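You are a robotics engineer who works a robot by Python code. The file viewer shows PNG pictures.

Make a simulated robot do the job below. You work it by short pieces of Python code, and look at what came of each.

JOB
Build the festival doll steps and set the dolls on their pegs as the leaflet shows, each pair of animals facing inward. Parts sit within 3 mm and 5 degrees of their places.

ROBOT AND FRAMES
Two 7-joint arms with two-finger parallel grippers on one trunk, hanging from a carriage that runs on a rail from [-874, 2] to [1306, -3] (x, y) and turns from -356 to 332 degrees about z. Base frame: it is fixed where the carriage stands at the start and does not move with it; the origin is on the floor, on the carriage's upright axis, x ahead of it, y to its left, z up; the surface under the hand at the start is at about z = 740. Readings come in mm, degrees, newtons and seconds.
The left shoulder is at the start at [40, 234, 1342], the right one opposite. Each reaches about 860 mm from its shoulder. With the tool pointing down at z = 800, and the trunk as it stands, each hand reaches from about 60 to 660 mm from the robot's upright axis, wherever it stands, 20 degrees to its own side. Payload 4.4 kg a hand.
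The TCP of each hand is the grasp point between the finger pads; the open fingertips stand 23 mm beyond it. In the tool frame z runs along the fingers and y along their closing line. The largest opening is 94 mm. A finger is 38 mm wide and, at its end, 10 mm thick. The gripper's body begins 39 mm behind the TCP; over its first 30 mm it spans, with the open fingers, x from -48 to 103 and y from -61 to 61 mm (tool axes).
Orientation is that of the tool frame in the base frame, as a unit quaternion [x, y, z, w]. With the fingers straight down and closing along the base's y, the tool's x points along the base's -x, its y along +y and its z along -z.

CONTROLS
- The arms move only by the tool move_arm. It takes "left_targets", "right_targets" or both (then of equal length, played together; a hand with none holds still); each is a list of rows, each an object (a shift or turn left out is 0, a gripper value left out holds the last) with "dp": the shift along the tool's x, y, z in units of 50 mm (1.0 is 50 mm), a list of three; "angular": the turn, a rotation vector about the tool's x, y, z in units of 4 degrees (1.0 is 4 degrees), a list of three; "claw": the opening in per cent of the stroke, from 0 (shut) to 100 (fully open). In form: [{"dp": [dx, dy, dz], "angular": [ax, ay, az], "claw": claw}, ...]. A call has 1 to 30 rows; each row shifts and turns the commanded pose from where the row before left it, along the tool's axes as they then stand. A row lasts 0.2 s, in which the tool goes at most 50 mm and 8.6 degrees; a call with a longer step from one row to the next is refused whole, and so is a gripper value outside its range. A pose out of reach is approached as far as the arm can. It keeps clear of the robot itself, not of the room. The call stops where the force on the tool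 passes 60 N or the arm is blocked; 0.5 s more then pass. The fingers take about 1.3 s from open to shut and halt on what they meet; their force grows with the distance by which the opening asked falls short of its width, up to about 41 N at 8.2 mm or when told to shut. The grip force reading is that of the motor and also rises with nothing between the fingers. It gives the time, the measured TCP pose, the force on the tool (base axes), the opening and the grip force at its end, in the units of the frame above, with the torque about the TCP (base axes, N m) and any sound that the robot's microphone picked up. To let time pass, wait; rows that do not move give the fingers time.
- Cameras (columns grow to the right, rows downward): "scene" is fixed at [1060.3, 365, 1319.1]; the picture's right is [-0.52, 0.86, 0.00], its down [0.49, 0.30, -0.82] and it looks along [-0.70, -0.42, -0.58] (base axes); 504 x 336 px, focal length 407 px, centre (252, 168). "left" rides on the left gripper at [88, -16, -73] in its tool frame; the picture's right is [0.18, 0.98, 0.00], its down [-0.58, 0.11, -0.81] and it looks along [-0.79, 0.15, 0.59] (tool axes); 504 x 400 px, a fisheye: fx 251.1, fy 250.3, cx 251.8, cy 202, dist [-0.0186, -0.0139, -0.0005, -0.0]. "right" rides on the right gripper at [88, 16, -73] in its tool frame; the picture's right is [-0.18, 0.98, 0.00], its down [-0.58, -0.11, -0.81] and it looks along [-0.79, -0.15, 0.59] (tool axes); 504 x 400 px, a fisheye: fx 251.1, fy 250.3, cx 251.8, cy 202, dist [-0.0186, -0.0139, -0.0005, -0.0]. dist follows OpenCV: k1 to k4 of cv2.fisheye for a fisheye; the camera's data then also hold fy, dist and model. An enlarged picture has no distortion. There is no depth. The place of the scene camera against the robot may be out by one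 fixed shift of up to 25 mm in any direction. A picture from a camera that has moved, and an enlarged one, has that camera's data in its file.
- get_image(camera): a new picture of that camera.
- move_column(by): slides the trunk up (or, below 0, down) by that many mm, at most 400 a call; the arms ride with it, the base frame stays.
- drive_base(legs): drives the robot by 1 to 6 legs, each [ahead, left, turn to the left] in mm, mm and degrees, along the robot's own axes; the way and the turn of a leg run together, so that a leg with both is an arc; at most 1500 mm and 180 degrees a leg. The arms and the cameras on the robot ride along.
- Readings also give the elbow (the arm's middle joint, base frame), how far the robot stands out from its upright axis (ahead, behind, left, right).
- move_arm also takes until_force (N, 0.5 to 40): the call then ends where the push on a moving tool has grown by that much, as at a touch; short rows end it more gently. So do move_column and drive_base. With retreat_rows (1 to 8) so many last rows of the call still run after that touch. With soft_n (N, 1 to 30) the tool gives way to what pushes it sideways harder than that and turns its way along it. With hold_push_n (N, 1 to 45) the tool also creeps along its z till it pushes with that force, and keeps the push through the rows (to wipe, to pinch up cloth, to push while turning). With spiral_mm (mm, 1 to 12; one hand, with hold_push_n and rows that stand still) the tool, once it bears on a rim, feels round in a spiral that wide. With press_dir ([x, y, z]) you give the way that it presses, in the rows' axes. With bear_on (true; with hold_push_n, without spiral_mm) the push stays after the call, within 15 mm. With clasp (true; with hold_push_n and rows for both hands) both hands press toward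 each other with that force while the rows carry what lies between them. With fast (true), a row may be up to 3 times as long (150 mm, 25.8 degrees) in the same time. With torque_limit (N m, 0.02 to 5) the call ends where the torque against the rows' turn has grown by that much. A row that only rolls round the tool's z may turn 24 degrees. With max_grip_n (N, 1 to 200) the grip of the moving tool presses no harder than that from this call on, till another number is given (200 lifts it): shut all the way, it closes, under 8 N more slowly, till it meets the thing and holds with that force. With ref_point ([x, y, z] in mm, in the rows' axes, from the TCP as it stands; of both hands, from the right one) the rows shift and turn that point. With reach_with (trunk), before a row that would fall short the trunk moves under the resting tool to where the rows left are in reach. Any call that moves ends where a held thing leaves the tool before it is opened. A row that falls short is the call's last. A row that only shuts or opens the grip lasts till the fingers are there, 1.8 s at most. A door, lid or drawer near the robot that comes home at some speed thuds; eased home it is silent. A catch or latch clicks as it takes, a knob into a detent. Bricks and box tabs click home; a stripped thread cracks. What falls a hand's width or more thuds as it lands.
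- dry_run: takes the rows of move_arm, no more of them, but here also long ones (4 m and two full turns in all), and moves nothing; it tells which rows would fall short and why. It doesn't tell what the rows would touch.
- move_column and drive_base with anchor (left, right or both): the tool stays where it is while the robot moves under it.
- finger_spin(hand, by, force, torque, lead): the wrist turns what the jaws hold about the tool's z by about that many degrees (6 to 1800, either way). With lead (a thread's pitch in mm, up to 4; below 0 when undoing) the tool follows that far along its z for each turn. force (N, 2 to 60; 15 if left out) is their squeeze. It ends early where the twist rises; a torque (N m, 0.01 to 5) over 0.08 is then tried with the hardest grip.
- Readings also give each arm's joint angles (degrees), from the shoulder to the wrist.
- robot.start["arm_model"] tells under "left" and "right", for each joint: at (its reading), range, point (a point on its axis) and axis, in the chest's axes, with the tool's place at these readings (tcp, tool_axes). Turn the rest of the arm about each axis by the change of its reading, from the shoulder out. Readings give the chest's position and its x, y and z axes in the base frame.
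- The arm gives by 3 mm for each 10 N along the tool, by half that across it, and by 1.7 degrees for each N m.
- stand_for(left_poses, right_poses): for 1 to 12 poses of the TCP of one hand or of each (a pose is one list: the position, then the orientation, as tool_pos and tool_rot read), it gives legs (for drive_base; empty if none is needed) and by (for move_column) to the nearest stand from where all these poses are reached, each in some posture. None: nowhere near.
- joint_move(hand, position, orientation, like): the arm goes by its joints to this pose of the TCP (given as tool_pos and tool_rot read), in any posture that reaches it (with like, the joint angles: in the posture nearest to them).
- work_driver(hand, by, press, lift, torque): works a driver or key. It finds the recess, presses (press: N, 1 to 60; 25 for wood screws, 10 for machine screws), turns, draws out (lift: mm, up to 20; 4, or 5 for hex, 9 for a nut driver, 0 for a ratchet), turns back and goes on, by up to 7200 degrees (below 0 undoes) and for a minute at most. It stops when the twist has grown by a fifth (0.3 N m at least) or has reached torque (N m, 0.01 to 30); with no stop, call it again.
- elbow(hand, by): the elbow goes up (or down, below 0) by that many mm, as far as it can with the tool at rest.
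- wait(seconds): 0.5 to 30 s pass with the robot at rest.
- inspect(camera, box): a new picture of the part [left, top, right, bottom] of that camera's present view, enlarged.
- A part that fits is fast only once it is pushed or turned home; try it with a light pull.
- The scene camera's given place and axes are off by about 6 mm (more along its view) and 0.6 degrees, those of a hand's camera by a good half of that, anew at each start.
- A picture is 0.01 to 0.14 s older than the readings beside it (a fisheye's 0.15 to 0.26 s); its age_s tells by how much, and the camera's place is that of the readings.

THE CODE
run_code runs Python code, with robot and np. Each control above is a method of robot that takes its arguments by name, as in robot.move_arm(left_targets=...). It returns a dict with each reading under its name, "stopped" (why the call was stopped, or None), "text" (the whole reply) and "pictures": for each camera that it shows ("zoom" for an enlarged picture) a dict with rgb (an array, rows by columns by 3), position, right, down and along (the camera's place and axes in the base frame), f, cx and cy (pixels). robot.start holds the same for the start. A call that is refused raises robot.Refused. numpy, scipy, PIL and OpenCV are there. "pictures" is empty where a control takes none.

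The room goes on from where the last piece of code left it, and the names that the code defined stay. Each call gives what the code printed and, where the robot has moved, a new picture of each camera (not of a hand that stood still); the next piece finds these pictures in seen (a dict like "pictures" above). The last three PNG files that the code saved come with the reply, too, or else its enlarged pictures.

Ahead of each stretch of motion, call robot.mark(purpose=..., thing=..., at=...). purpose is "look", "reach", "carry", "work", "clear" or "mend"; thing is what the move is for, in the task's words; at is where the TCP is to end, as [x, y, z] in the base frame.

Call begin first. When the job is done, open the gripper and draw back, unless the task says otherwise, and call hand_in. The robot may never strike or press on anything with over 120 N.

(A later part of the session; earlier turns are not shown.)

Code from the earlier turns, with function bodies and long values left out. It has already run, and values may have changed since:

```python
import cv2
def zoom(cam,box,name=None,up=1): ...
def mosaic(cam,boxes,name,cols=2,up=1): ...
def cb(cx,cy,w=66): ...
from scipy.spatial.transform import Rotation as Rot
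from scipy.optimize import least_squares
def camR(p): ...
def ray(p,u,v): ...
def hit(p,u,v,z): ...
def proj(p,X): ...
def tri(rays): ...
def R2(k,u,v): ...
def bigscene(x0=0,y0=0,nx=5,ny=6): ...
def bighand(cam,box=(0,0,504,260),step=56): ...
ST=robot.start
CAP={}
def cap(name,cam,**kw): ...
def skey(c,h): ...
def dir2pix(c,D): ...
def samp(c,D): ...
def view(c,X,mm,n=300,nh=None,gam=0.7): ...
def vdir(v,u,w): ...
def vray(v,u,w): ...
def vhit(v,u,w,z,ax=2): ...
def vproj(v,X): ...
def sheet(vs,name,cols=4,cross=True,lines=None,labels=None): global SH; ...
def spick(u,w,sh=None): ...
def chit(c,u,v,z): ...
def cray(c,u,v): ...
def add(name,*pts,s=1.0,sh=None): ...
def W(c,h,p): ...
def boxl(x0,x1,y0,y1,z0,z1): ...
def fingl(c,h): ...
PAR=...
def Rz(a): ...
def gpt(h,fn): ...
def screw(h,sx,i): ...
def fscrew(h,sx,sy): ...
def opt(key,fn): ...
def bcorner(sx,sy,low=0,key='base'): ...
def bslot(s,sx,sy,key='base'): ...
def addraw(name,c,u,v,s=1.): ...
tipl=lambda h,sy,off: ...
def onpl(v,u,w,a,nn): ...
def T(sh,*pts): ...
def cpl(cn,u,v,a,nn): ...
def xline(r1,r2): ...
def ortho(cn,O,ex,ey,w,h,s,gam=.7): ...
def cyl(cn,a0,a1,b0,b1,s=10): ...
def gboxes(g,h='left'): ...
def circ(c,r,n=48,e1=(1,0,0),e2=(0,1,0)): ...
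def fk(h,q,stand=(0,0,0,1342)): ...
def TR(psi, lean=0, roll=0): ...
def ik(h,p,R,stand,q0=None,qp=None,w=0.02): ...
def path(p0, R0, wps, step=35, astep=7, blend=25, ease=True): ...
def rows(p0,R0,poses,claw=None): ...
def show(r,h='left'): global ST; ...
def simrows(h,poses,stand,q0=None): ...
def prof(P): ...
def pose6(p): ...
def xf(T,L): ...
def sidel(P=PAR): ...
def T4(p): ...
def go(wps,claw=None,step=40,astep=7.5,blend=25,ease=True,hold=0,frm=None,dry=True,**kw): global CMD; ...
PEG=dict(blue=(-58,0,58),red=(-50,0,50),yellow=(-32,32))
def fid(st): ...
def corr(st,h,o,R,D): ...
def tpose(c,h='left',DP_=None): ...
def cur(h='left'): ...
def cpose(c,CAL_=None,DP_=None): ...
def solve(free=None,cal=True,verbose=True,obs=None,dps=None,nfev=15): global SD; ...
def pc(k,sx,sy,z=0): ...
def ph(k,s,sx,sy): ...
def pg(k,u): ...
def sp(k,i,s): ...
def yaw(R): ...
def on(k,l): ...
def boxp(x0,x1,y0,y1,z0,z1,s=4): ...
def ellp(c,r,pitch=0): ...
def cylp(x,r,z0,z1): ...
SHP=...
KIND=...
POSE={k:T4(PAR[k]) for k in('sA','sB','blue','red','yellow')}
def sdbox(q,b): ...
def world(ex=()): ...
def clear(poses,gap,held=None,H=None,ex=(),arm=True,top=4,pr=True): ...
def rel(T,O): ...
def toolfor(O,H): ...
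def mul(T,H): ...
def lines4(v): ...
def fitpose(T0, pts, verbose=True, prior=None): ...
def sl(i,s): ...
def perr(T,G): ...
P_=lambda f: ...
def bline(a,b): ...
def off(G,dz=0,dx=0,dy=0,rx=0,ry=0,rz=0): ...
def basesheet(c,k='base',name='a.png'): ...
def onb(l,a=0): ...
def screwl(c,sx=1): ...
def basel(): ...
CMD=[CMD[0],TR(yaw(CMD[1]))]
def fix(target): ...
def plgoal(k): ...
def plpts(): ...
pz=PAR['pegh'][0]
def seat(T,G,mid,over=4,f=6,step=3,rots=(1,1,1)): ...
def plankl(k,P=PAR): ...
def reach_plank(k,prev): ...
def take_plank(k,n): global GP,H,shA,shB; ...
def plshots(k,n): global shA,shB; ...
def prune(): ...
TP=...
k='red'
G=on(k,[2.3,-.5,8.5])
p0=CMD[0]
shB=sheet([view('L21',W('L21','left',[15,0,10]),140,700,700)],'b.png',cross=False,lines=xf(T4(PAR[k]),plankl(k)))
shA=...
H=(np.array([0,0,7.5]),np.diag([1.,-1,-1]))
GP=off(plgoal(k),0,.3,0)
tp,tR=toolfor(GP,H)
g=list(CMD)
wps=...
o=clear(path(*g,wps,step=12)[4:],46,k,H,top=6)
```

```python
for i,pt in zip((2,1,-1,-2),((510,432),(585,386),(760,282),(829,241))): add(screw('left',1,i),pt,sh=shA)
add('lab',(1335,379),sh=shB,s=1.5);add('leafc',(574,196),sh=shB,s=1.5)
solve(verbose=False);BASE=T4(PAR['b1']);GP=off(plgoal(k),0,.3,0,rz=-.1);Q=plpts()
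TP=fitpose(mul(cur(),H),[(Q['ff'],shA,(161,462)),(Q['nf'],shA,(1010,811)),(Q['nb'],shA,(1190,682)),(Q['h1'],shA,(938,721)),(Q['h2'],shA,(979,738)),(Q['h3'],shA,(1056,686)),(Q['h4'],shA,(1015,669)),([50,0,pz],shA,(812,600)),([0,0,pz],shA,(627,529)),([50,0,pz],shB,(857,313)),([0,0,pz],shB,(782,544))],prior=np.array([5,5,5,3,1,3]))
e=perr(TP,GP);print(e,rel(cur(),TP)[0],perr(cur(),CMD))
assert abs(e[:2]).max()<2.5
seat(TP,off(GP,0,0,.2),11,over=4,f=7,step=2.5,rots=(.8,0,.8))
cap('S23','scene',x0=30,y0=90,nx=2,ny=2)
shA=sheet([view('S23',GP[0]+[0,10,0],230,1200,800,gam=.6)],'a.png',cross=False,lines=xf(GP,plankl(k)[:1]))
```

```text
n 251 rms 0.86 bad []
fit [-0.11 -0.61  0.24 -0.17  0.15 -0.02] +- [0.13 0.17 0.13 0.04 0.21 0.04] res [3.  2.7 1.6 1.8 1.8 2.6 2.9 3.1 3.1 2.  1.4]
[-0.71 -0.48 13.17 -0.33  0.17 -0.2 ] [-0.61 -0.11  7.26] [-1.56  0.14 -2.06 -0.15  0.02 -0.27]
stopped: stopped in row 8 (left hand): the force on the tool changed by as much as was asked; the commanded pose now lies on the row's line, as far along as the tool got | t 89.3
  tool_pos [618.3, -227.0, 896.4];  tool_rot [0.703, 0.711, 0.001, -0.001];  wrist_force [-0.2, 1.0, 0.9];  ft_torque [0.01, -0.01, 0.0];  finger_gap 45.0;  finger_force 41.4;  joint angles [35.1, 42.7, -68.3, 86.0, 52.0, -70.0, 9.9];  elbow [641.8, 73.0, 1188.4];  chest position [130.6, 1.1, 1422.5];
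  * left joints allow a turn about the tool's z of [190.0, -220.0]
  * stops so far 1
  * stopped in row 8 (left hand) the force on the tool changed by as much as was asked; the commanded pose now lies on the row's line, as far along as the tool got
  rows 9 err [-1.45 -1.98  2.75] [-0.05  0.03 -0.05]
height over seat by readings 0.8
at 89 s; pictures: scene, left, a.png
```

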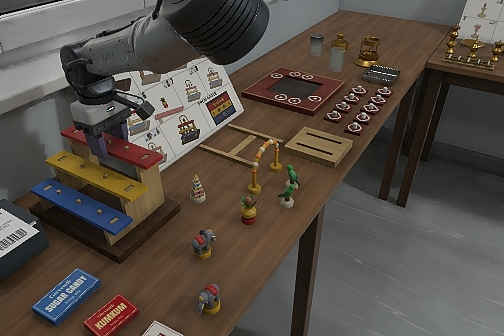

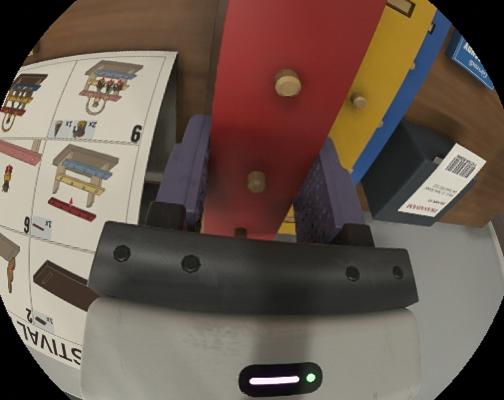

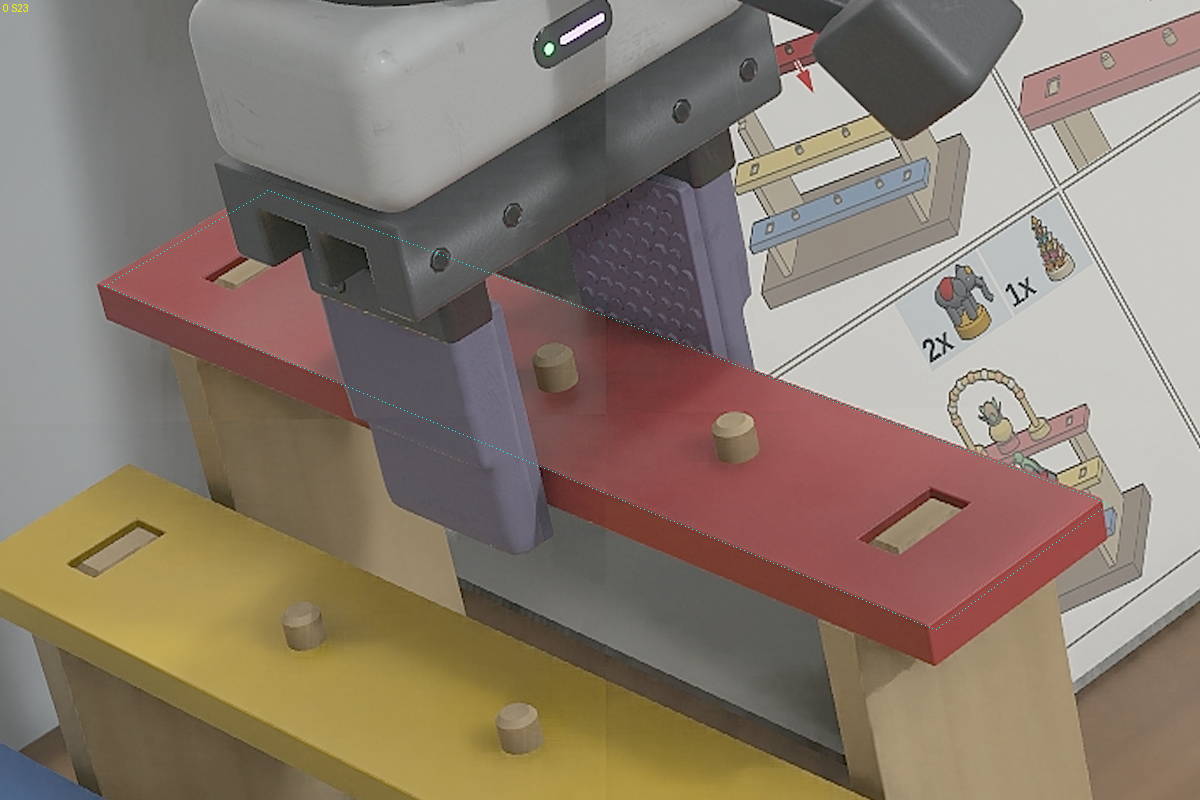

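```python
POSE['red']=GP
def dolll(k):
    kd=KIND[k]
    if kd=='arch': return [circ([s*50,0,z],15) for s in(-1,1) for z in(0,12)]+[[[50*np.cos(a),0,AH+50*np.sin(a)]] for a in np.linspace(0,np.pi,9)]
    r=dict(pot=15,parrot=14,elephant=16,tower=17)[kd];L=[circ([0,0,z],r) for z in(0,12)]
    if kd=='pot': L+=[circ([0,0,z],16) for z in(22,30)]+[[[0,0,49.3]]]+[[Rz(72*i)@[18.3,0,55]] for i in range(5)]
    if kd=='tower': L+=[boxl(-12,12,-12,12,19,19)[0],[[0,0,66]]]
    if kd=='elephant': L+=[[p] for p in EL.values()]
    if kd=='parrot': L+=[[p] for p in PA.values()]
    return L
AH=60;EL=dict(head=[17,0,40],tl=[28.5,6,31],tr=[28.5,-6,31],trunk=[29.5,0,15.5],el=[21,7,41.5],er=[21,-7,41.5]);PA=dict(head=[9,0,50],beak=[16,0,47],tail=[-23,0,15])
vs=[view(c,POSE[k][0]+[0,0,28],80,500) for k in('p1','p2') for c in('S0','L2','L3')]
shC=sheet(vs,'a.png',cols=3,cross=False,lines=sum([xf(POSE[k],dolll(k)[:2]) for k in('p1','p2')],[]))
vs=[view(c,POSE['arch'][0]+[0,0,55],190,600) for c in('S0','L2','L3')]
shD=sheet(vs,'b.png',cols=3,cross=False,lines=xf(POSE['arch'],dolll('arch')))
vs=[view(c,POSE[k][0]+[0,0,28],80,400) for c in('S0','L0','R0') for k in('pot','tower','e1','e2')]
shE=sheet(vs,'c.png',cols=4,cross=False,lines=sum([xf(POSE[k],dolll(k)) for k in('pot','tower','e1','e2')],[]))
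```

```text
at 89 s; pictures: a.png, b.png, c.png
```

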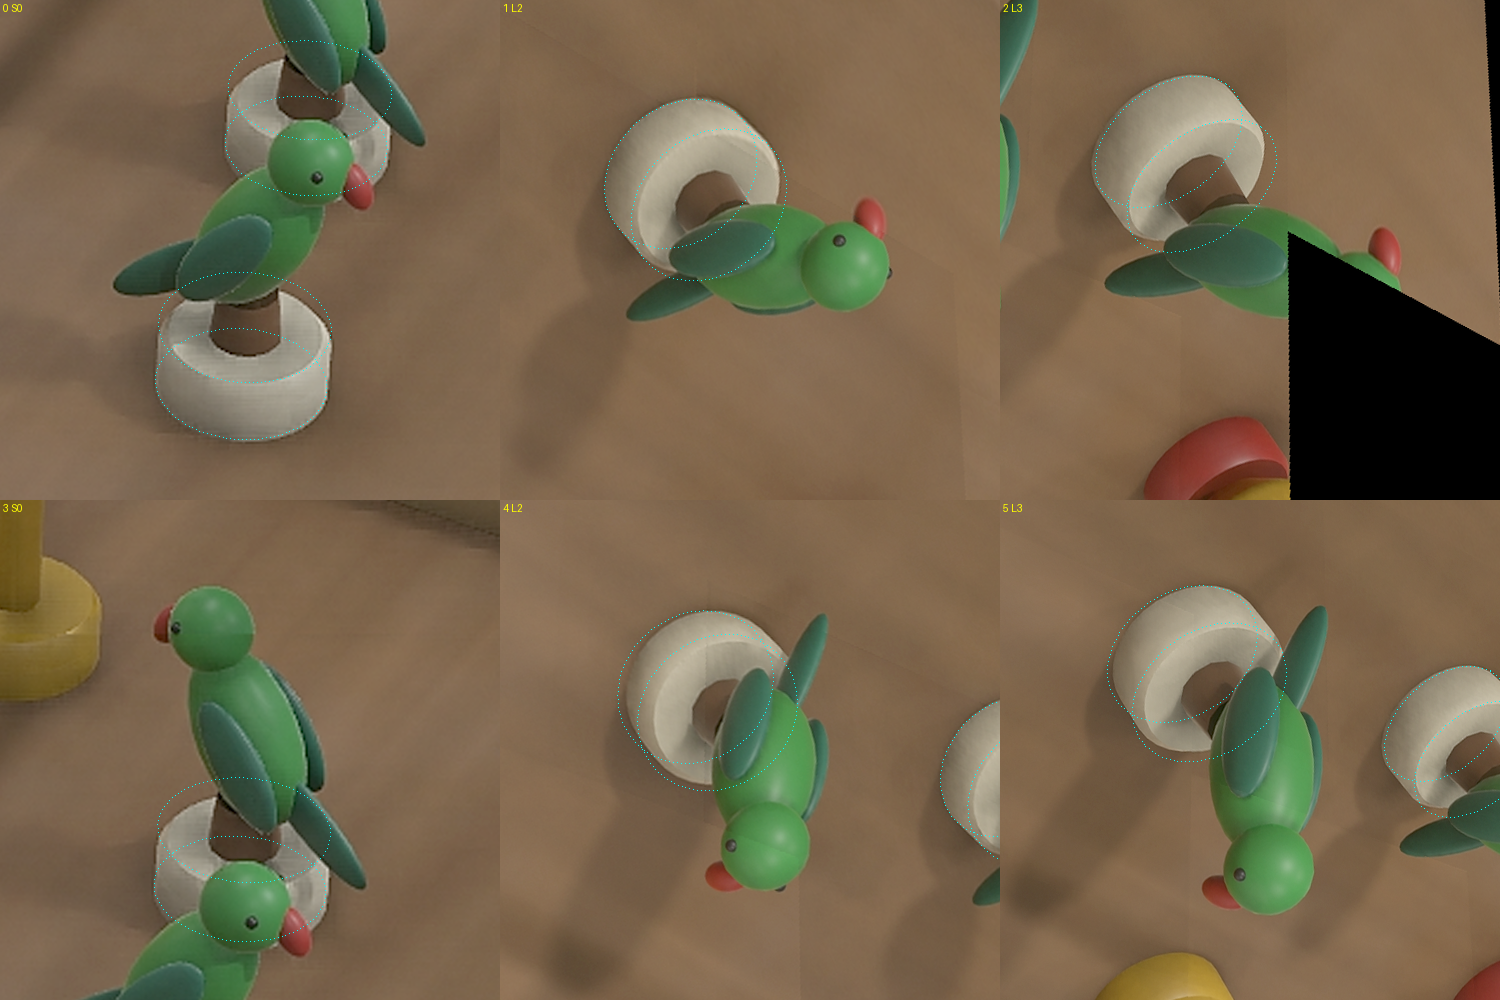

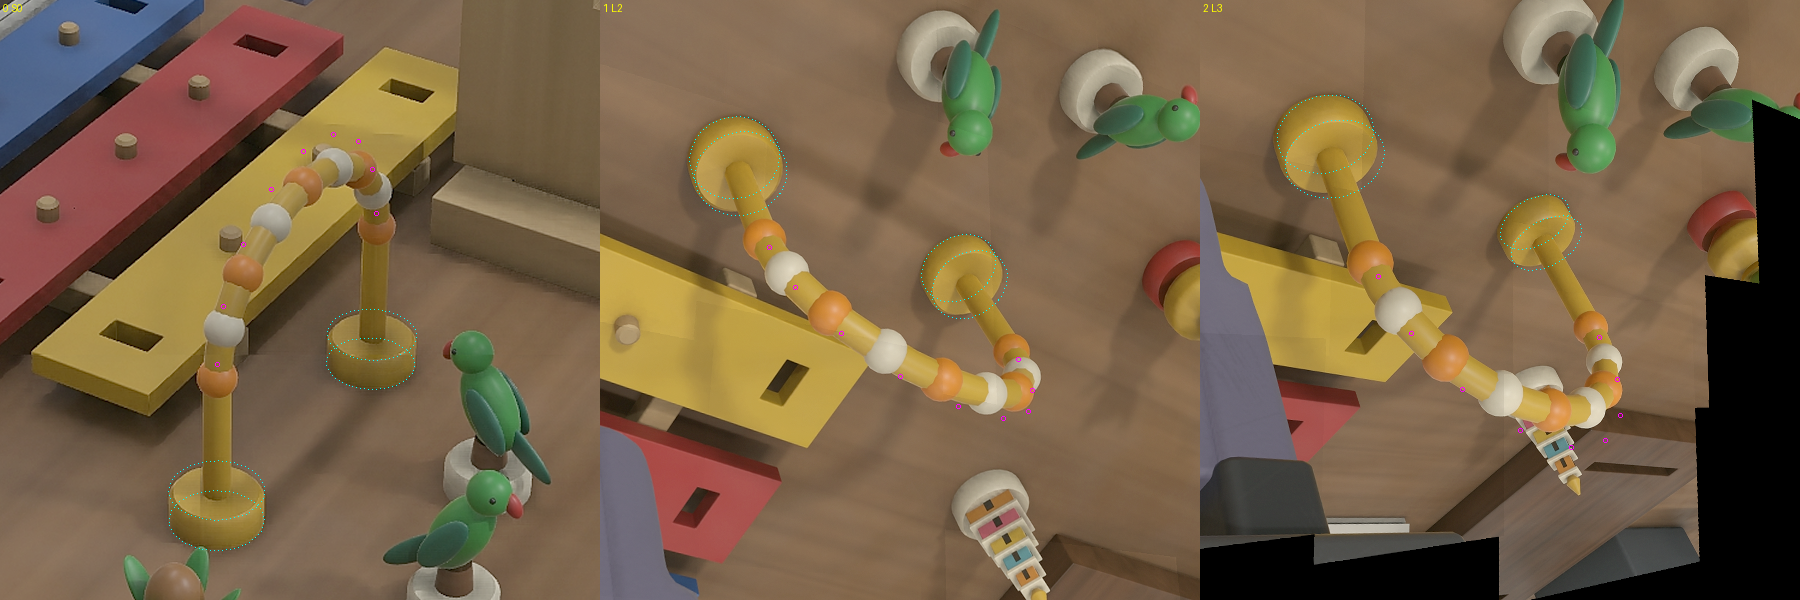

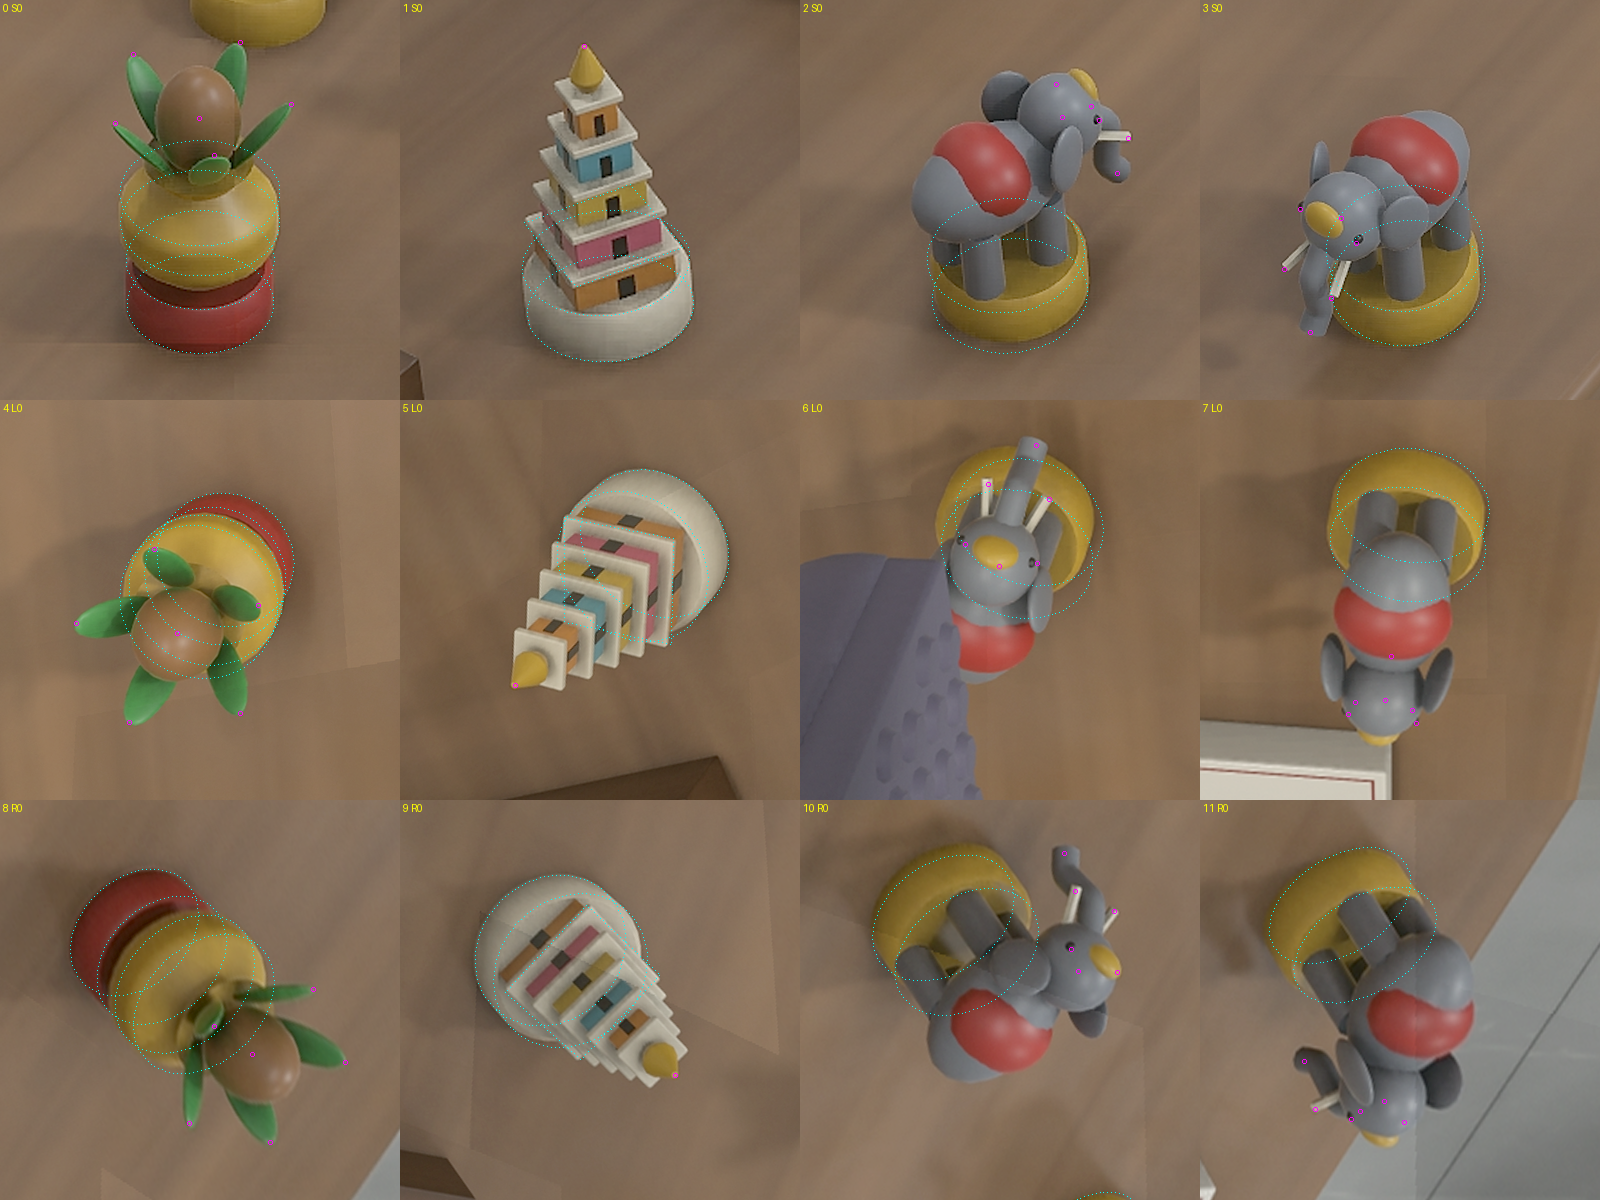

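```python
RAD=dict(pot=15,parrot=14,elephant=16,tower=17,arch=15)
def rayhitsbox(o,d,b,tmax):
    lo=np.array(b[0::2])-.7;hi=np.array(b[1::2])+.7
    with np.errstate(divide='ignore'): t1=(lo-o)/d;t2=(hi-o)/d
    a=np.minimum(t1,t2).max();z=np.maximum(t1,t2).min();return a<z and z>0 and a<tmax
def edgepts(k,T,caps,w,r=None,others=()):
    kd=KIND[k];r=r or RAD[kd];out=[];S=SHP[kd];occ=np.vstack([T[0]+S[S[:,2]>13]@T[1].T]+[xf(POSE[j],[SHP[KIND[j]]])[0] for j in others])
    for cn in caps:
        c=CAP[cn];o,R=cpose(c);tt,tR=tpose(c,'left');B=gboxes(c['st']['left_finger_gap']/2)
        if c['cam']=='left': del B[3]
        if c['cam']=='right': B=[]
        for x0 in((-50,50) if kd=='arch' else (0,)):
            ol=T[1].T@(o-T[0])-[x0,0,0];a0=np.arctan2(ol[1],ol[0]);ha=np.arccos(r/np.hypot(*ol[:2]));it=[]
            for a in a0+np.linspace(-ha,ha,27)[1:-1]: it.append((('c',x0,r-.15,.25),[x0+(r-.15)*np.cos(a),(r-.15)*np.sin(a),.25],[-np.sin(a),np.cos(a),0]))
            for s in(-1,1):
                for z in np.linspace(1.5,8.5,7): it.append((('s',x0,r),[x0+r*np.cos(a0+s*ha),r*np.sin(a0+s*ha),z],[0,0,1]))
            for l,p,tg in it:
                X=T[0]+T[1]@p;d=X-o;L=np.linalg.norm(d);d/=L
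                if any(rayhitsbox(tR.T@(o-tt),tR.T@d,b,L) for b in B): continue
                q=occ-o;al=q@d
                if ((np.linalg.norm(q-al[:,None]*d,axis=1)<2.2)&(al<L)).any(): continue
                n=np.cross(T[1]@tg,d);n/=np.linalg.norm(n);t2=np.cross(n,d);ss=np.arange(-w-.6,w+.6,.06)
                G=X+ss[None,:,None]*n+np.linspace(-.5,.5,5)[:,None,None]*t2
                pr=samp(c,(G-o)@R).astype(float).mean(0);pr=cv2.GaussianBlur(pr[None],(0,0),2.5)[0]
                g=np.linalg.norm(np.gradient(pr,axis=0),axis=1);g[:10]=0;g[-10:]=0;i=g.argmax()
                if g[i]>.8 and 10<i<len(g)-11:
                    e=X+ss[i]*n-o;out.append((l,(o,e/np.linalg.norm(e)),.3,cn,X+ss[i]*n))
    return out
def fitdoll(k,T0,caps,pts=(),prior=(5,5,5,4,4,10),w=2.5,r=None,others=(),verbose=True):
    global EP
    man=[]
    for l,sh,pt in pts:
        v,a,b=spick(*pt,sh);man.append((l if isinstance(l,tuple) else np.array(l,float),vray(v,a,b),.25))
    def TT(x): return T0[0]+x[:3],Rot.from_rotvec(np.radians(x[3:])).as_matrix()@T0[1]
    def res(x,ob,det=False):
        t,R=TT(x);rr=[]
        for l,(o,d),s,*_ in ob:
            o=R.T@(o-t);d=R.T@d
            if isinstance(l,tuple) and l[0]=='s':
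                n=np.array([-d[1],d[0]]);n/=np.linalg.norm(n);rr.append([(abs((o[:2]-[l[1],0])@n)-l[2])/s])
            elif isinstance(l,tuple):
                X=o+d*(l[3]-o[2])/d[2]-[l[1],0,l[3]];q=np.linalg.norm(X);n=np.cross([-X[1],X[0],0],d);n/=np.linalg.norm(n);rr.append([(q-l[2])*abs(n@X/q)/s])
            else: rr.append(np.cross(l-o,d)/s)
        return rr if det else np.concatenate(rr+[x/np.array(prior)])
    x=np.zeros(6)
    if man: x=least_squares(res,x,args=(man,)).x
    for ww in(w,w*.6,.8,.6):
        EP=edgepts(k,TT(x),caps,ww,r,others);s=least_squares(res,x,args=(man+EP,),loss='soft_l1');x=s.x
    sd=np.sqrt(np.diag(np.linalg.inv(s.jac.T@s.jac)));e=np.array([np.linalg.norm(a) for a in res(x,man+EP,True)])
    if verbose: print(k,'fit',x,'+-',sd,'man',e[:len(man)].round(1),'edges',{c:sum(a[3]==c for a in EP) for c in caps},'rms',np.sqrt((e[len(man):]**2).mean()).round(2))
    return TT(x)
ONT=(5,5,.4,.01,.01,10)
for k,cs,ot in(('pot',('S0','L0','R0'),()),('tower',('S0','L0','R0'),()),('e1',('S0','L0','R0'),()),('e2',('S0','L0','R0'),()),('p1',('S0','L2','L3'),()),('p2',('S0','L2','L3'),('p1',)),('arch',('S0','L2','L3'),())):
    POSE[k]=fitdoll(k,POSE[k],cs,prior=ONT,w=3,others=ot);print('   ',POSE[k][0])
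def loc(k,X): return (X[0]-POSE[k][0]),np.hypot(*(X[0]-POSE[k][0])[:2]).round(1),np.degrees(np.arctan2(*(X[0]-POSE[k][0])[1::-1])).round(1),X[1]
print('p1 head',loc('p1',T(shC,(310,162),(845,267))),'eye',loc('p1',T(shC,(317,178),(890,273))),'beak',loc('p1',T(shC,(358,186),(870,219),(1385,251))),'tail',loc('p1',T(shC,(114,289),(628,316),(1106,286))))
print('p2 head',loc('p2',T(shC,(212,628),(765,846),(1269,869))),'eye',loc('p2',T(shC,(176,628),(780,887))),loc('p2',T(shC,(731,845),(1240,874))),'beak',loc('p2',T(shC,(166,624),(726,877),(1224,893))),'tail',loc('p2',T(shC,(363,887),(825,615),(1323,607))))
print('wing p1',loc('p1',T(shC,(722,249),(1226,255))),'p2',loc('p2',T(shC,(746,724),(1249,732))),loc('p2',T(shC,(238,768),(812,773))))
for pts in[((217,380),(1011,350),(1591,327)),((224,330),(1024,377),(1604,360)),((243,272),(1014,393),(1604,390)),((271,223),(987,394),(1586,408)),((302,186),(943,380),(1550,410)),((333,167),(886,351),(1501,394)),((360,169),(830,312),(1446,358)),((374,190),(786,273),(1398,311)),((377,228),(764,240),(1371,262))]: print(loc('arch',T(shD,*pts)))
for n,pts in dict(head=((1060,111),(995,559),(1076,966)),el=((1097,119),(1032,563)),er=((961,539),(1070,946)),tl=((1130,136),(1047,497),(1115,911)),tr=((987,479),(1077,886)),trunk=((1120,172),(1034,442),(1066,850))).items(): print('e1',n,loc('e1',T(shE,*pts)))
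for n,pts in dict(head=((1345,213),(1382,701),(1384,1102)),er=((1301,206),(1344,711),(1350,1116)),tr=((1285,267),(1312,1107)),trunk=((1314,330),(1303,1055))).items(): print('e2',n,loc('e2',T(shE,*pts)))
```

```text
pot fit [ 0.15 -0.11 -0.59 -0.    0.    0.  ] +- [ 0.05  0.05  0.08  0.01  0.01 10.  ] man [] edges {'S0': 39, 'L0': 21, 'R0': 38} rms 0.33
    [525.65  43.79 739.41]
tower fit [-0.15 -0.31 -0.65 -0.   -0.   -0.  ] +- [ 0.04  0.05  0.08  0.01  0.01 10.  ] man [] edges {'S0': 36, 'L0': 39, 'R0': 39} rms 0.24
    [525.25 -89.61 739.35]
e1 fit [-2.69 -1.7  -0.61 -0.    0.   -0.  ] +- [ 0.05  0.05  0.08  0.01  0.01 10.  ] man [] edges {'S0': 39, 'L0': 33, 'R0': 39} rms 0.41
    [649.31  18.3  739.39]
e2 fit [ 0.79 -0.94 -0.73  0.    0.   -0.  ] +- [ 0.06  0.05  0.07  0.01  0.01 10.  ] man [] edges {'S0': 29, 'L0': 39, 'R0': 37} rms 0.28
    [736.79 102.06 739.27]
p1 fit [-0.06 -0.04 -0.85 -0.    0.    0.  ] +- [ 0.07  0.05  0.07  0.01  0.01 10.  ] man [] edges {'S0': 39, 'L2': 39, 'L3': 39} rms 0.66
    [436.94  86.96 739.15]
p2 fit [ 1.12  0.68 -0.53  0.   -0.    0.  ] +- [ 0.14  0.05  0.24  0.01  0.01 10.  ] man [] edges {'S0': 13, 'L2': 39, 'L3': 39} rms 0.64
    [376.12  67.68 739.47]
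arch fit [-0.86 -0.57 -0.71  0.    0.   -0.09] +- [0.04 0.04 0.06 0.01 0.01 0.04] man [] edges {'S0': 77, 'L2': 78, 'L3': 77} rms 0.62
    [385.64   2.43 739.29]
p1 head (array([-0.74,  9.09, 49.86]), np.float64(9.1), np.float64(94.7), 0.02) eye (array([ 4.79, 13.09, 52.  ]), np.float64(13.9), np.float64(69.9), 0.08) beak (array([-2.07, 16.89, 47.35]), np.float64(17.0), np.float64(97.0), 0.36) tail (array([  2.96, -22.88,  13.19]), np.float64(23.1), np.float64(-82.6), 0.41)
p2 head (array([-0.95, -8.85, 49.49]), np.float64(8.9), np.float64(-96.2), 0.2) eye (array([  4.57, -12.5 ,  51.51]), np.float64(13.3), np.float64(-69.9), 0.11) (array([ -6.43, -11.34,  50.84]), np.float64(13.0), np.float64(-119.6), 0.12) beak (array([ -1.4 , -16.88,  46.86]), np.float64(16.9), np.float64(-94.7), 0.28) tail (array([ 3.17, 22.85, 13.08]), np.float64(23.1), np.float64(82.1), 0.29)
wing p1 (array([-5.62, -2.76, 30.76]), np.float64(6.3), np.float64(-153.8), 0.13) p2 (array([-5.55,  2.36, 30.17]), np.float64(6.0), np.float64(157.0), 0.32) (array([ 8.59,  2.07, 32.11]), np.float64(8.8), np.float64(13.6), 0.14)
(array([50.44,  0.13, 54.86]), np.float64(50.4), np.float64(0.1), 0.26)
(array([47.02,  0.16, 71.31]), np.float64(47.0), np.float64(0.2), 0.68)
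(array([35.55,  0.02, 85.76]), np.float64(35.5), np.float64(0.0), 0.28)
(array([19.45,  0.15, 94.72]), np.float64(19.5), np.float64(0.4), 0.22)
(array([ 0.52,  0.12, 97.79]), np.float64(0.5), np.float64(13.4), 0.42)
(array([-18.87,   0.21,  94.7 ]), np.float64(18.9), np.float64(179.4), 0.22)
(array([-35.56,   0.64,  85.62]), np.float64(35.6), np.float64(179.0), 0.3)
(array([-46.41,   0.26,  71.78]), np.float64(46.4), np.float64(179.7), 0.32)
(array([-49.79,   0.17,  55.14]), np.float64(49.8), np.float64(179.8), 0.3)
e1 head (array([-15.02,   4.76,  40.39]), np.float64(15.8), np.float64(162.4), 0.44)
e1 el (array([-15.94,  12.88,  42.14]), np.float64(20.5), np.float64(141.1), 0.07)
e1 er (array([-20.42,  -0.51,  41.97]), np.float64(20.4), np.float64(-178.6), 0.18)
e1 tl (array([-23.85,  14.48,  31.74]), np.float64(27.9), np.float64(148.7), 0.26)
e1 tr (array([-27.61,   2.95,  31.57]), np.float64(27.8), np.float64(173.9), 0.02)
e1 trunk (array([-26.7 ,   9.05,  16.09]), np.float64(28.2), np.float64(161.3), 0.22)
e2 head (array([15.43, -0.21, 41.31]), np.float64(15.4), np.float64(-0.8), 0.57)
e2 er (array([19.  , -7.7 , 42.06]), np.float64(20.5), np.float64(-22.1), 0.18)
e2 tr (array([26.91, -6.86, 31.32]), np.float64(27.8), np.float64(-14.3), 0.27)
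e2 trunk (array([27.46, -0.66, 15.46]), np.float64(27.5), np.float64(-1.4), 0.15)
at 89 s; pictures: none, as the robot has not moved
```

```python
for k,a in dict(p1=97,p2=-96.6,e1=161.3,e2=-1.3).items(): POSE[k]=(POSE[k][0],Rz(a))
EL=dict(head=[15.6,0,40.7],tl=[27.2,6.1,31.6],tr=[27.2,-6.1,31.6],trunk=[28,0,15.8],el=[19.2,7.1,42],er=[19.2,-7.1,42])
PA=dict(head=[9,0,49.7],beak=[17,0,47.1],tail=[-23.1,0,13.1],el=[12.3,5.8,51.7],er=[12.3,-5.8,51.7])
BEAD=[[50*np.cos(a),0,55+43*np.sin(a)] for a in np.linspace(0,np.pi,9)]
SHP['arch']=np.vstack([cylp(s*50,15,0,10) for s in(-1,1)]+[cylp(s*50,4.6,10,55) for s in(-1,1)]+[ellp([50*np.cos(a),0,55+43*np.sin(a)],6.1 if i%3==0 else 4.6) for i,a in enumerate(np.linspace(0,np.pi,25))])
SHP['parrot']=np.vstack([cylp(0,14,0,10),cylp(0,5.8,10,20),ellp([1,0,33],[8.3,8,15],30),ellp([9,0,49.7],6.6),ellp([17,0,47],[2.5,2.3,4],-30),ellp([-15,0,19],[2,2.6,10],55)]+[ellp([-2,s*7,31],[5,2.5,11.5],38) for s in(-1,1)])
SHP['elephant']=np.vstack([cylp(0,16,0,10),ellp([-3,0,34],[17,10.5,10.5]),ellp([-3,0,37],[8,11.3,9]),ellp([15.6,0,40.7],7.8),ellp([25,0,26],[3.5,3,11])]+[ellp([9,s*11,40.5],[5,1.8,7]) for s in(-1,1)]+[cylp(a,4,10,28)+[0,s*5.8,0] for a in(-11,6) for s in(-1,1)])
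def dolll(k):
    kd=KIND[k]
    if kd=='arch': return [circ([s*50,0,z],15) for s in(-1,1) for z in(0,10)]+[[b] for b in BEAD]
    L=[circ([0,0,z],RAD[kd]) for z in(0,10)]
    if kd=='pot': L+=[[[0,0,49.9]]]+[[Rz(72*i)@[18.3,0,55.6]] for i in range(5)]
    if kd=='tower': L+=[boxl(-12,12,-12,12,19.5,19.5)[0],[[0,0,66.5]]]
    if kd=='elephant': L+=[[p] for p in EL.values()]
    if kd=='parrot': L+=[[p] for p in PA.values()]
    return L
def cloud(k,T): return [[p] for p in xf(T,[SHP[KIND[k]][::5]])[0] if p[2]>T[0][2]+12]
sheet([view(c,POSE[k][0]+[0,0,28],80,400) for k,c in(('p1','S0'),('p2','L2'),('p2','S0'),('e2','S0'),('e2','L0'),('e2','R0'))],'a.png',cols=3,cross=False,lines=sum([cloud(k,POSE[k]) for k in('p1','p2','e2')],[]))
def goal(k):
    pl,u,a=dict(pot=('red',0,18),arch=('red',0,90),p1=('yellow',-32,90),p2=('yellow',32,-90),tower=('blue',0,0),e1=('blue',-58,90),e2=('blue',58,-90))[k]
    return mul(POSE[pl],(np.array([u,0,0.]),Rz(a-90)))
def grasp(c,psi,lean,roll,tx,tz):
    R=TR(psi,lean,roll);p=np.array(c,float)-R@[tx,0,tz];return rel((p,R),(np.zeros(3),np.eye(3)))
SAVE=dict(POSE)
def test(k,Hh,gap):
    ps=[toolfor(off(goal(k),dz),Hh) for dz in(0,6,13)];return clear(ps,gap,ex=(k,),arm=False,top=3,pr=False)
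print('pot',test('pot',grasp([0,0,26],36,25,0,-11,16),42))
POSE['pot']=goal('pot');POSE['arch']=goal('arch')
for lean in(15,25,35):
  for roll in(0,4,7):
    print(lean,roll,'p1',test('p1',grasp([0,0,32],0,-lean,roll,6,16),20),'\n     p2',test('p2',grasp([0,0,32],180,lean,roll,-6,16),20))
POSE['p1']=goal('p1');POSE['p2']=goal('p2')
for lean in(10,20): print('tower',test('tower',grasp([0,0,6],0,lean,0,10,19),42))
POSE['tower']=goal('tower')
for lean in(0,10,20): print('e1',test('e1',grasp([-3,0,35],0,-lean,0,10,15),30),'\n  e2',test('e2',grasp([-3,0,35],180,lean,0,-10,15),30))
POSE.update(SAVE)
```

```text
pot [(('fing', 'red'), (7.0, 0)), (('fing', 'yellow'), (49.0, 0)), (('fing', 'sB'), (50.8, 0))]
15 0 p1 [(('body', 'arch'), (-4.3, 0)), (('rail', 'arch'), (-3.3, 0)), (('fing', 'red'), (4.1, 0))] 
     p2 [(('body', 'arch'), (-4.4, 0)), (('rail', 'arch'), (-3.4, 2)), (('fing', 'red'), (3.9, 0))]
15 4 p1 [(('rail', 'arch'), (0.7, 1)), (('body', 'arch'), (1.3, 0)), (('fing', 'red'), (4.7, 0))] 
     p2 [(('rail', 'arch'), (0.6, 1)), (('body', 'arch'), (1.1, 0)), (('fing', 'red'), (4.5, 0))]
15 7 p1 [(('rail', 'arch'), (3.6, 1)), (('fing', 'red'), (5.1, 0)), (('body', 'arch'), (5.3, 0))] 
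     p2 [(('rail', 'arch'), (3.4, 1)), (('fing', 'red'), (4.9, 0)), (('body', 'arch'), (5.2, 0))]
25 0 p1 [(('rail', 'arch'), (-3.3, 0)), (('body', 'arch'), (-2.9, 0)), (('fing', 'red'), (4.0, 0))] 
     p2 [(('rail', 'arch'), (-3.4, 2)), (('body', 'arch'), (-2.9, 0)), (('fing', 'red'), (3.9, 1))]
25 4 p1 [(('rail', 'arch'), (0.7, 1)), (('body', 'arch'), (1.3, 0)), (('fing', 'red'), (4.3, 1))] 
     p2 [(('rail', 'arch'), (0.6, 1)), (('body', 'arch'), (1.1, 0)), (('fing', 'red'), (4.1, 1))]
25 7 p1 [(('rail', 'arch'), (3.6, 1)), (('fing', 'red'), (4.5, 0)), (('body', 'arch'), (5.4, 0))] 
     p2 [(('rail', 'arch'), (3.4, 1)), (('fing', 'red'), (4.3, 0)), (('body', 'arch'), (5.4, 0))]
35 0 p1 [(('wrist', 'sill'), (-7.3, 0)), (('rail', 'arch'), (-2.8, 1)), (('fing', 'red'), (4.0, 0))] 
     p2 [(('rail', 'arch'), (-3.3, 1)), (('fing', 'red'), (3.9, 2)), (('body', 'arch'), (5.2, 0))]
35 4 p1 [(('wrist', 'sill'), (-7.5, 0)), (('rail', 'arch'), (0.7, 1)), (('fing', 'red'), (4.0, 1))] 
     p2 [(('rail', 'arch'), (0.6, 1)), (('fing', 'red'), (3.8, 1)), (('body', 'arch'), (7.7, 0))]
35 7 p1 [(('wrist', 'sill'), (-8.0, 0)), (('rail', 'arch'), (3.6, 1)), (('fing', 'red'), (3.9, 1))] 
     p2 [(('rail', 'arch'), (3.6, 1)), (('fing', 'red'), (3.8, 1)), (('fing', 'yellow'), (9.7, 0))]
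tower [(('bbox', 'p2'), (-0.0, 2)), (('bbox', 'p1'), (0.3, 1)), (('fing', 'yellow'), (0.4, 2))]
tower [(('fing', 'blue'), (-0.5, 0)), (('fing', 'yellow'), (1.5, 2)), (('bbox', 'p2'), (9.8, 1))]
e1 [(('fing', 'sA'), (2.0, 0)), (('fing', 'yellow'), (2.4, 2)), (('rail', 'p1'), (10.6, 0))] 
  e2 [(('fing', 'sB'), (2.0, 1)), (('fing', 'yellow'), (2.3, 0)), (('rail', 'p2'), (10.7, 0))]
e1 [(('fing', 'yellow'), (0.7, 0)), (('fing', 'sA'), (2.0, 0)), (('wrist', 'sill'), (16.4, 0))] 
  e2 [(('fing', 'yellow'), (0.6, 0)), (('fing', 'sB'), (2.0, 0)), (('fing', 'p2'), (17.4, 2))]
e1 [(('wrist', 'sill'), (-14.0, 0)), (('fing', 'yellow'), (-0.6, 0)), (('fing', 'sA'), (1.9, 0))] 
  e2 [(('fing', 'yellow'), (-0.7, 0)), (('fing', 'sB'), (2.0, 0)), (('fing', 'p2'), (16.9, 2))]
at 89 s; pictures: a.png
```

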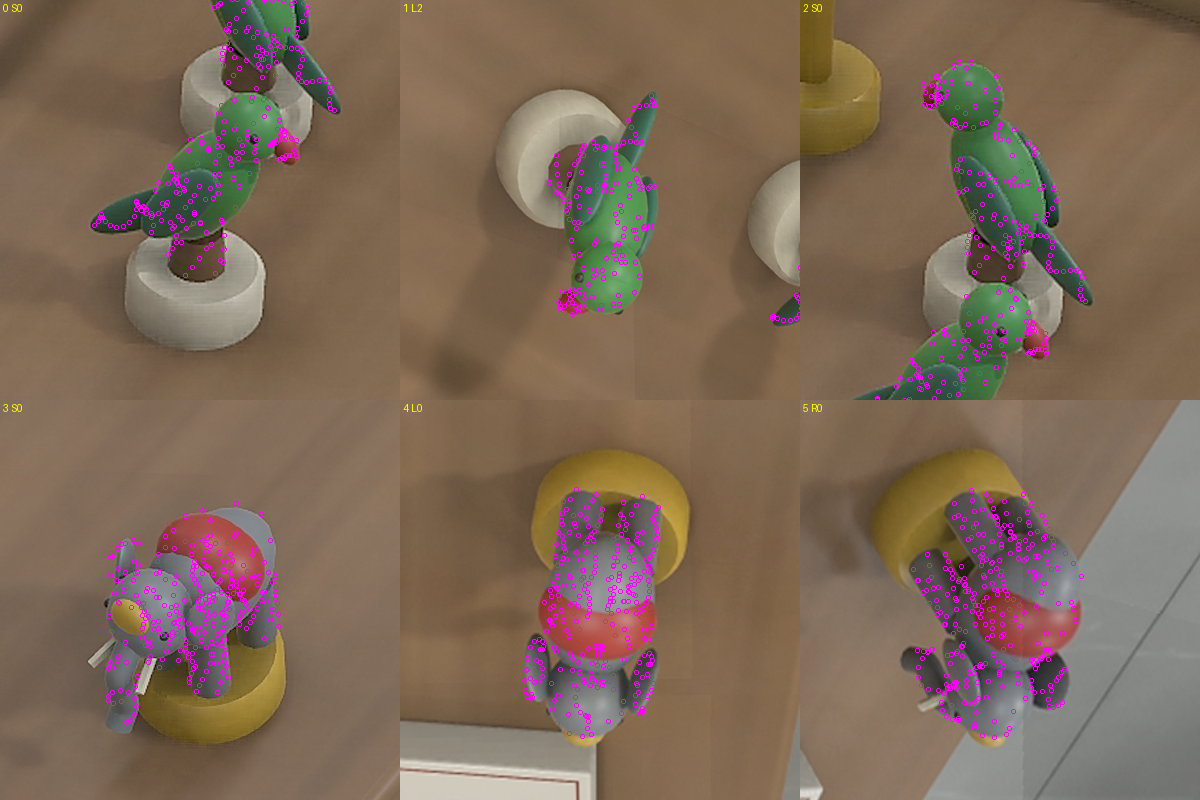

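```python
k='pot';H=grasp([0,0,26],36,25,0,-10,15.5);g=toolfor(POSE[k],H);BIAS=np.array([1.6,0.3,1.2]);g=(g[0]+BIAS,g[1]);p0=CMD[0]
wps=[(p0+[0,0,50],CMD[1]),([570,-50,935],TR(82,15)),(g[0]+[0,0,70],g[1]),g]
o=clear(path(*CMD,wps,step=12,blend=30)[2:],54,top=5);assert o[0][1][0]>4
robot.mark(purpose='clear',thing='red step',at=np.round(wps[0][0]).tolist())
r=robot.move_arm(left_targets=[dict(claw=58)])
robot.mark(purpose='reach',thing='pot doll',at=g[0].round().tolist())
go(wps,step=35,blend=30,hold=2)
def dshots(k,n,T,mm=90,hb=(168,56,364,224),extra=[],name='a.png',px=750):
    global shA
    o,R=cpose(CAP['S0']);u,v=dir2pix(CAP['S0'],(T[0]+[0,0,50]-o)@R)
    cap('S%d'%n,'scene',x0=int(np.clip(u/6-84,0,336)),y0=int(np.clip(v/6-56,0,224)),nx=2,ny=2);cap('L%d'%n,'left',box=hb)
    shA=sheet([view(c+str(n),T[0]+[0,0,25],mm,px,gam=.65) for c in'SL'],name,cross=False,lines=xf(T,dolll(k))+extra)
dshots(k,24,POSE[k])
```

```text
clear [(('grip', 'table'), (7.6, 35)), (('fing', 'pot'), (7.6, 32)), (('fing', 'red'), (11.8, 0)), (('rail', 'pot'), (23.0, 35)), (('fing', 'sB'), (28.1, 9))] ('q', array([ -9.,  59., -64.,  90.,   2., -10.,  32.]))
stopped: None | t 93.5
  tool_pos [530.1, 58.6, 774.2];  tool_rot [0.762, 0.61, -0.17, 0.137];  wrist_force [-0.2, -0.1, 0.8];  ft_torque [0.01, -0.02, 0.02];  finger_gap 54.8;  finger_force 0.0;  joint angles [-9.7, 58.5, -62.6, 89.9, 2.8, -10.4, 29.9];  elbow [591.4, 280.5, 1205.6];  chest position [130.7, 1.2, 1422.6];
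  * left_mean force [0.34, 0.37, -0.64]
  * right_mean force [-0.15, -0.01, 0.31]
  * left joints allow a turn about the tool's z of [290.0, -280.0]
  * stops so far 1
  rows 17 err [-1.49 -0.5  -2.08] [-0.17 -0.   -0.09]
at 94 s; pictures: scene, left, a.png
```

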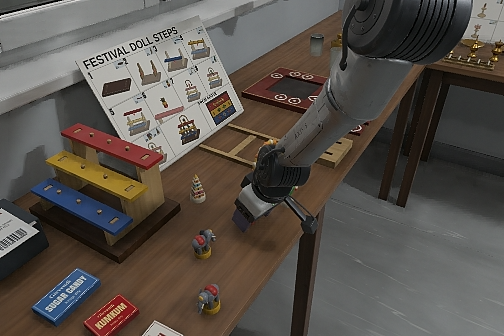

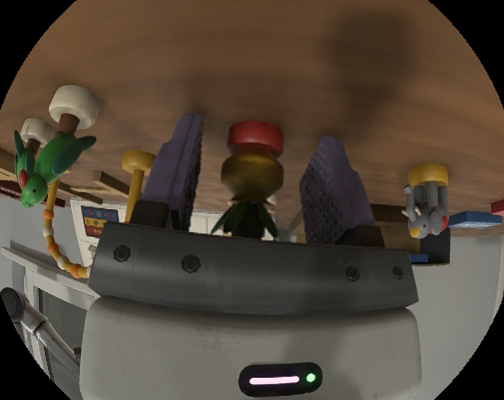

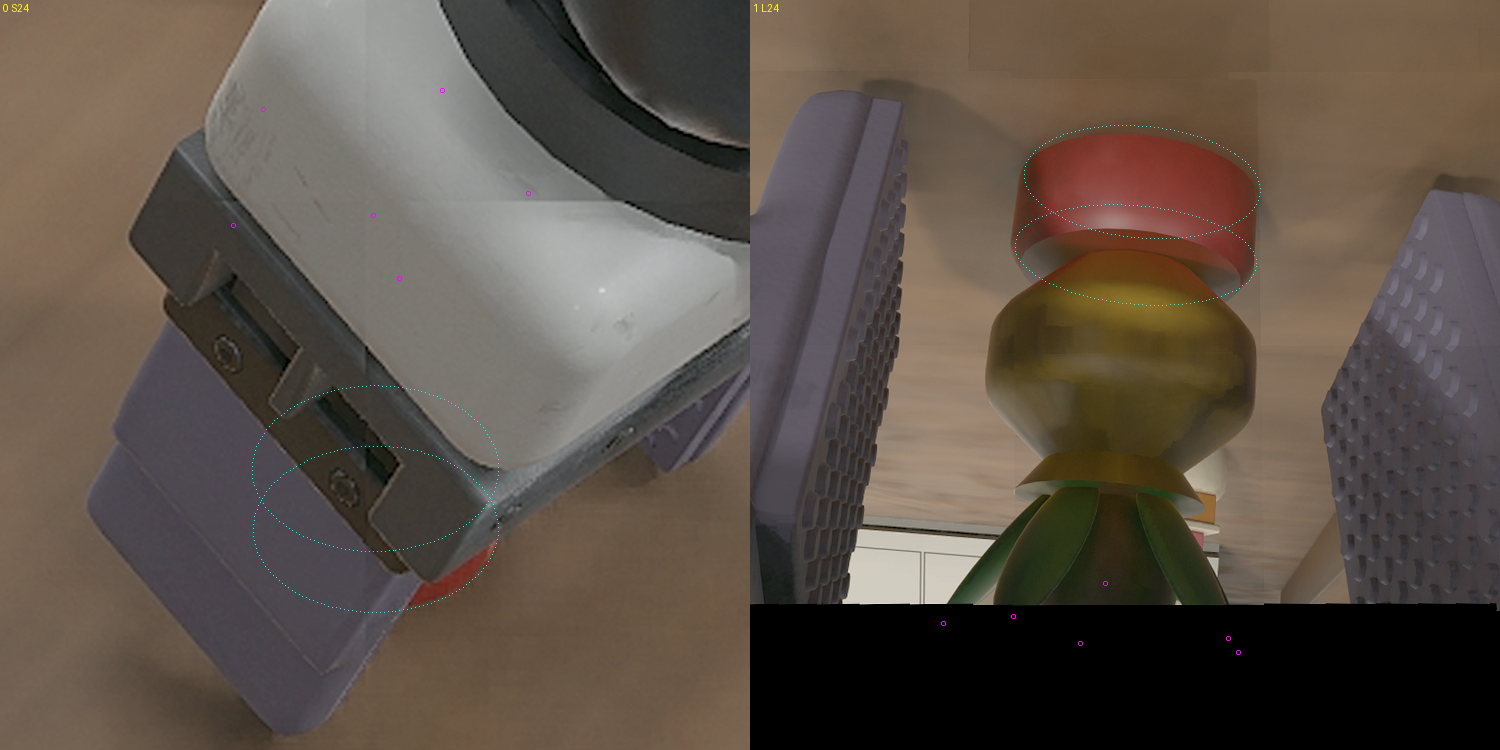

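```python
r=show(robot.move_arm(left_targets=[dict(claw=0),{}],max_grip_n=25))
cap('S25','scene',x0=20,y0=112,nx=2,ny=3)
fs=[(kk,l) for kk in('red','yellow','blue') for l in('ff','fb','nf','nb')]
shC=sheet([view('S25',mul(POSE[kk],(np.array(Q[l]),np.eye(3)))[0],16,200,gam=.6) for kk,l in fs],'a.png',cols=4)
fp=[(kk,u) for kk in('red','yellow','blue') for u in PEG[kk]]
def pegl(): return sum([xf(POSE[kk],[circ([u,0,0],4),circ([u,0,pz],2.8)]) for kk,u in fp],[])
shD=sheet([view('S25',mul(POSE[kk],(np.array([u,0,pz]),np.eye(3)))[0],20,250,gam=.6) for kk,u in fp],'b.png',cols=4,lines=pegl())
```

```text
stopped: None | t 95.3
  tool_pos [530.1, 58.6, 774.2];  tool_rot [0.762, 0.61, -0.169, 0.136];  wrist_force [-0.1, 0.3, 0.2];  ft_torque [-0.01, -0.01, 0.01];  finger_gap 30.6;  finger_force 23.0;  joint angles [-9.7, 58.5, -62.6, 89.9, 2.8, -10.4, 29.9];  elbow [591.4, 280.5, 1205.6];  chest position [130.6, 1.1, 1422.6];
  * left_mean force [-0.1, -0.03, -0.18]
  * right_mean force [0.0, -0.05, 0.18]
  * left joints allow a turn about the tool's z of [290.0, -280.0]
  * stops so far 1
at 95 s; pictures: scene, left, a.png, b.png
```

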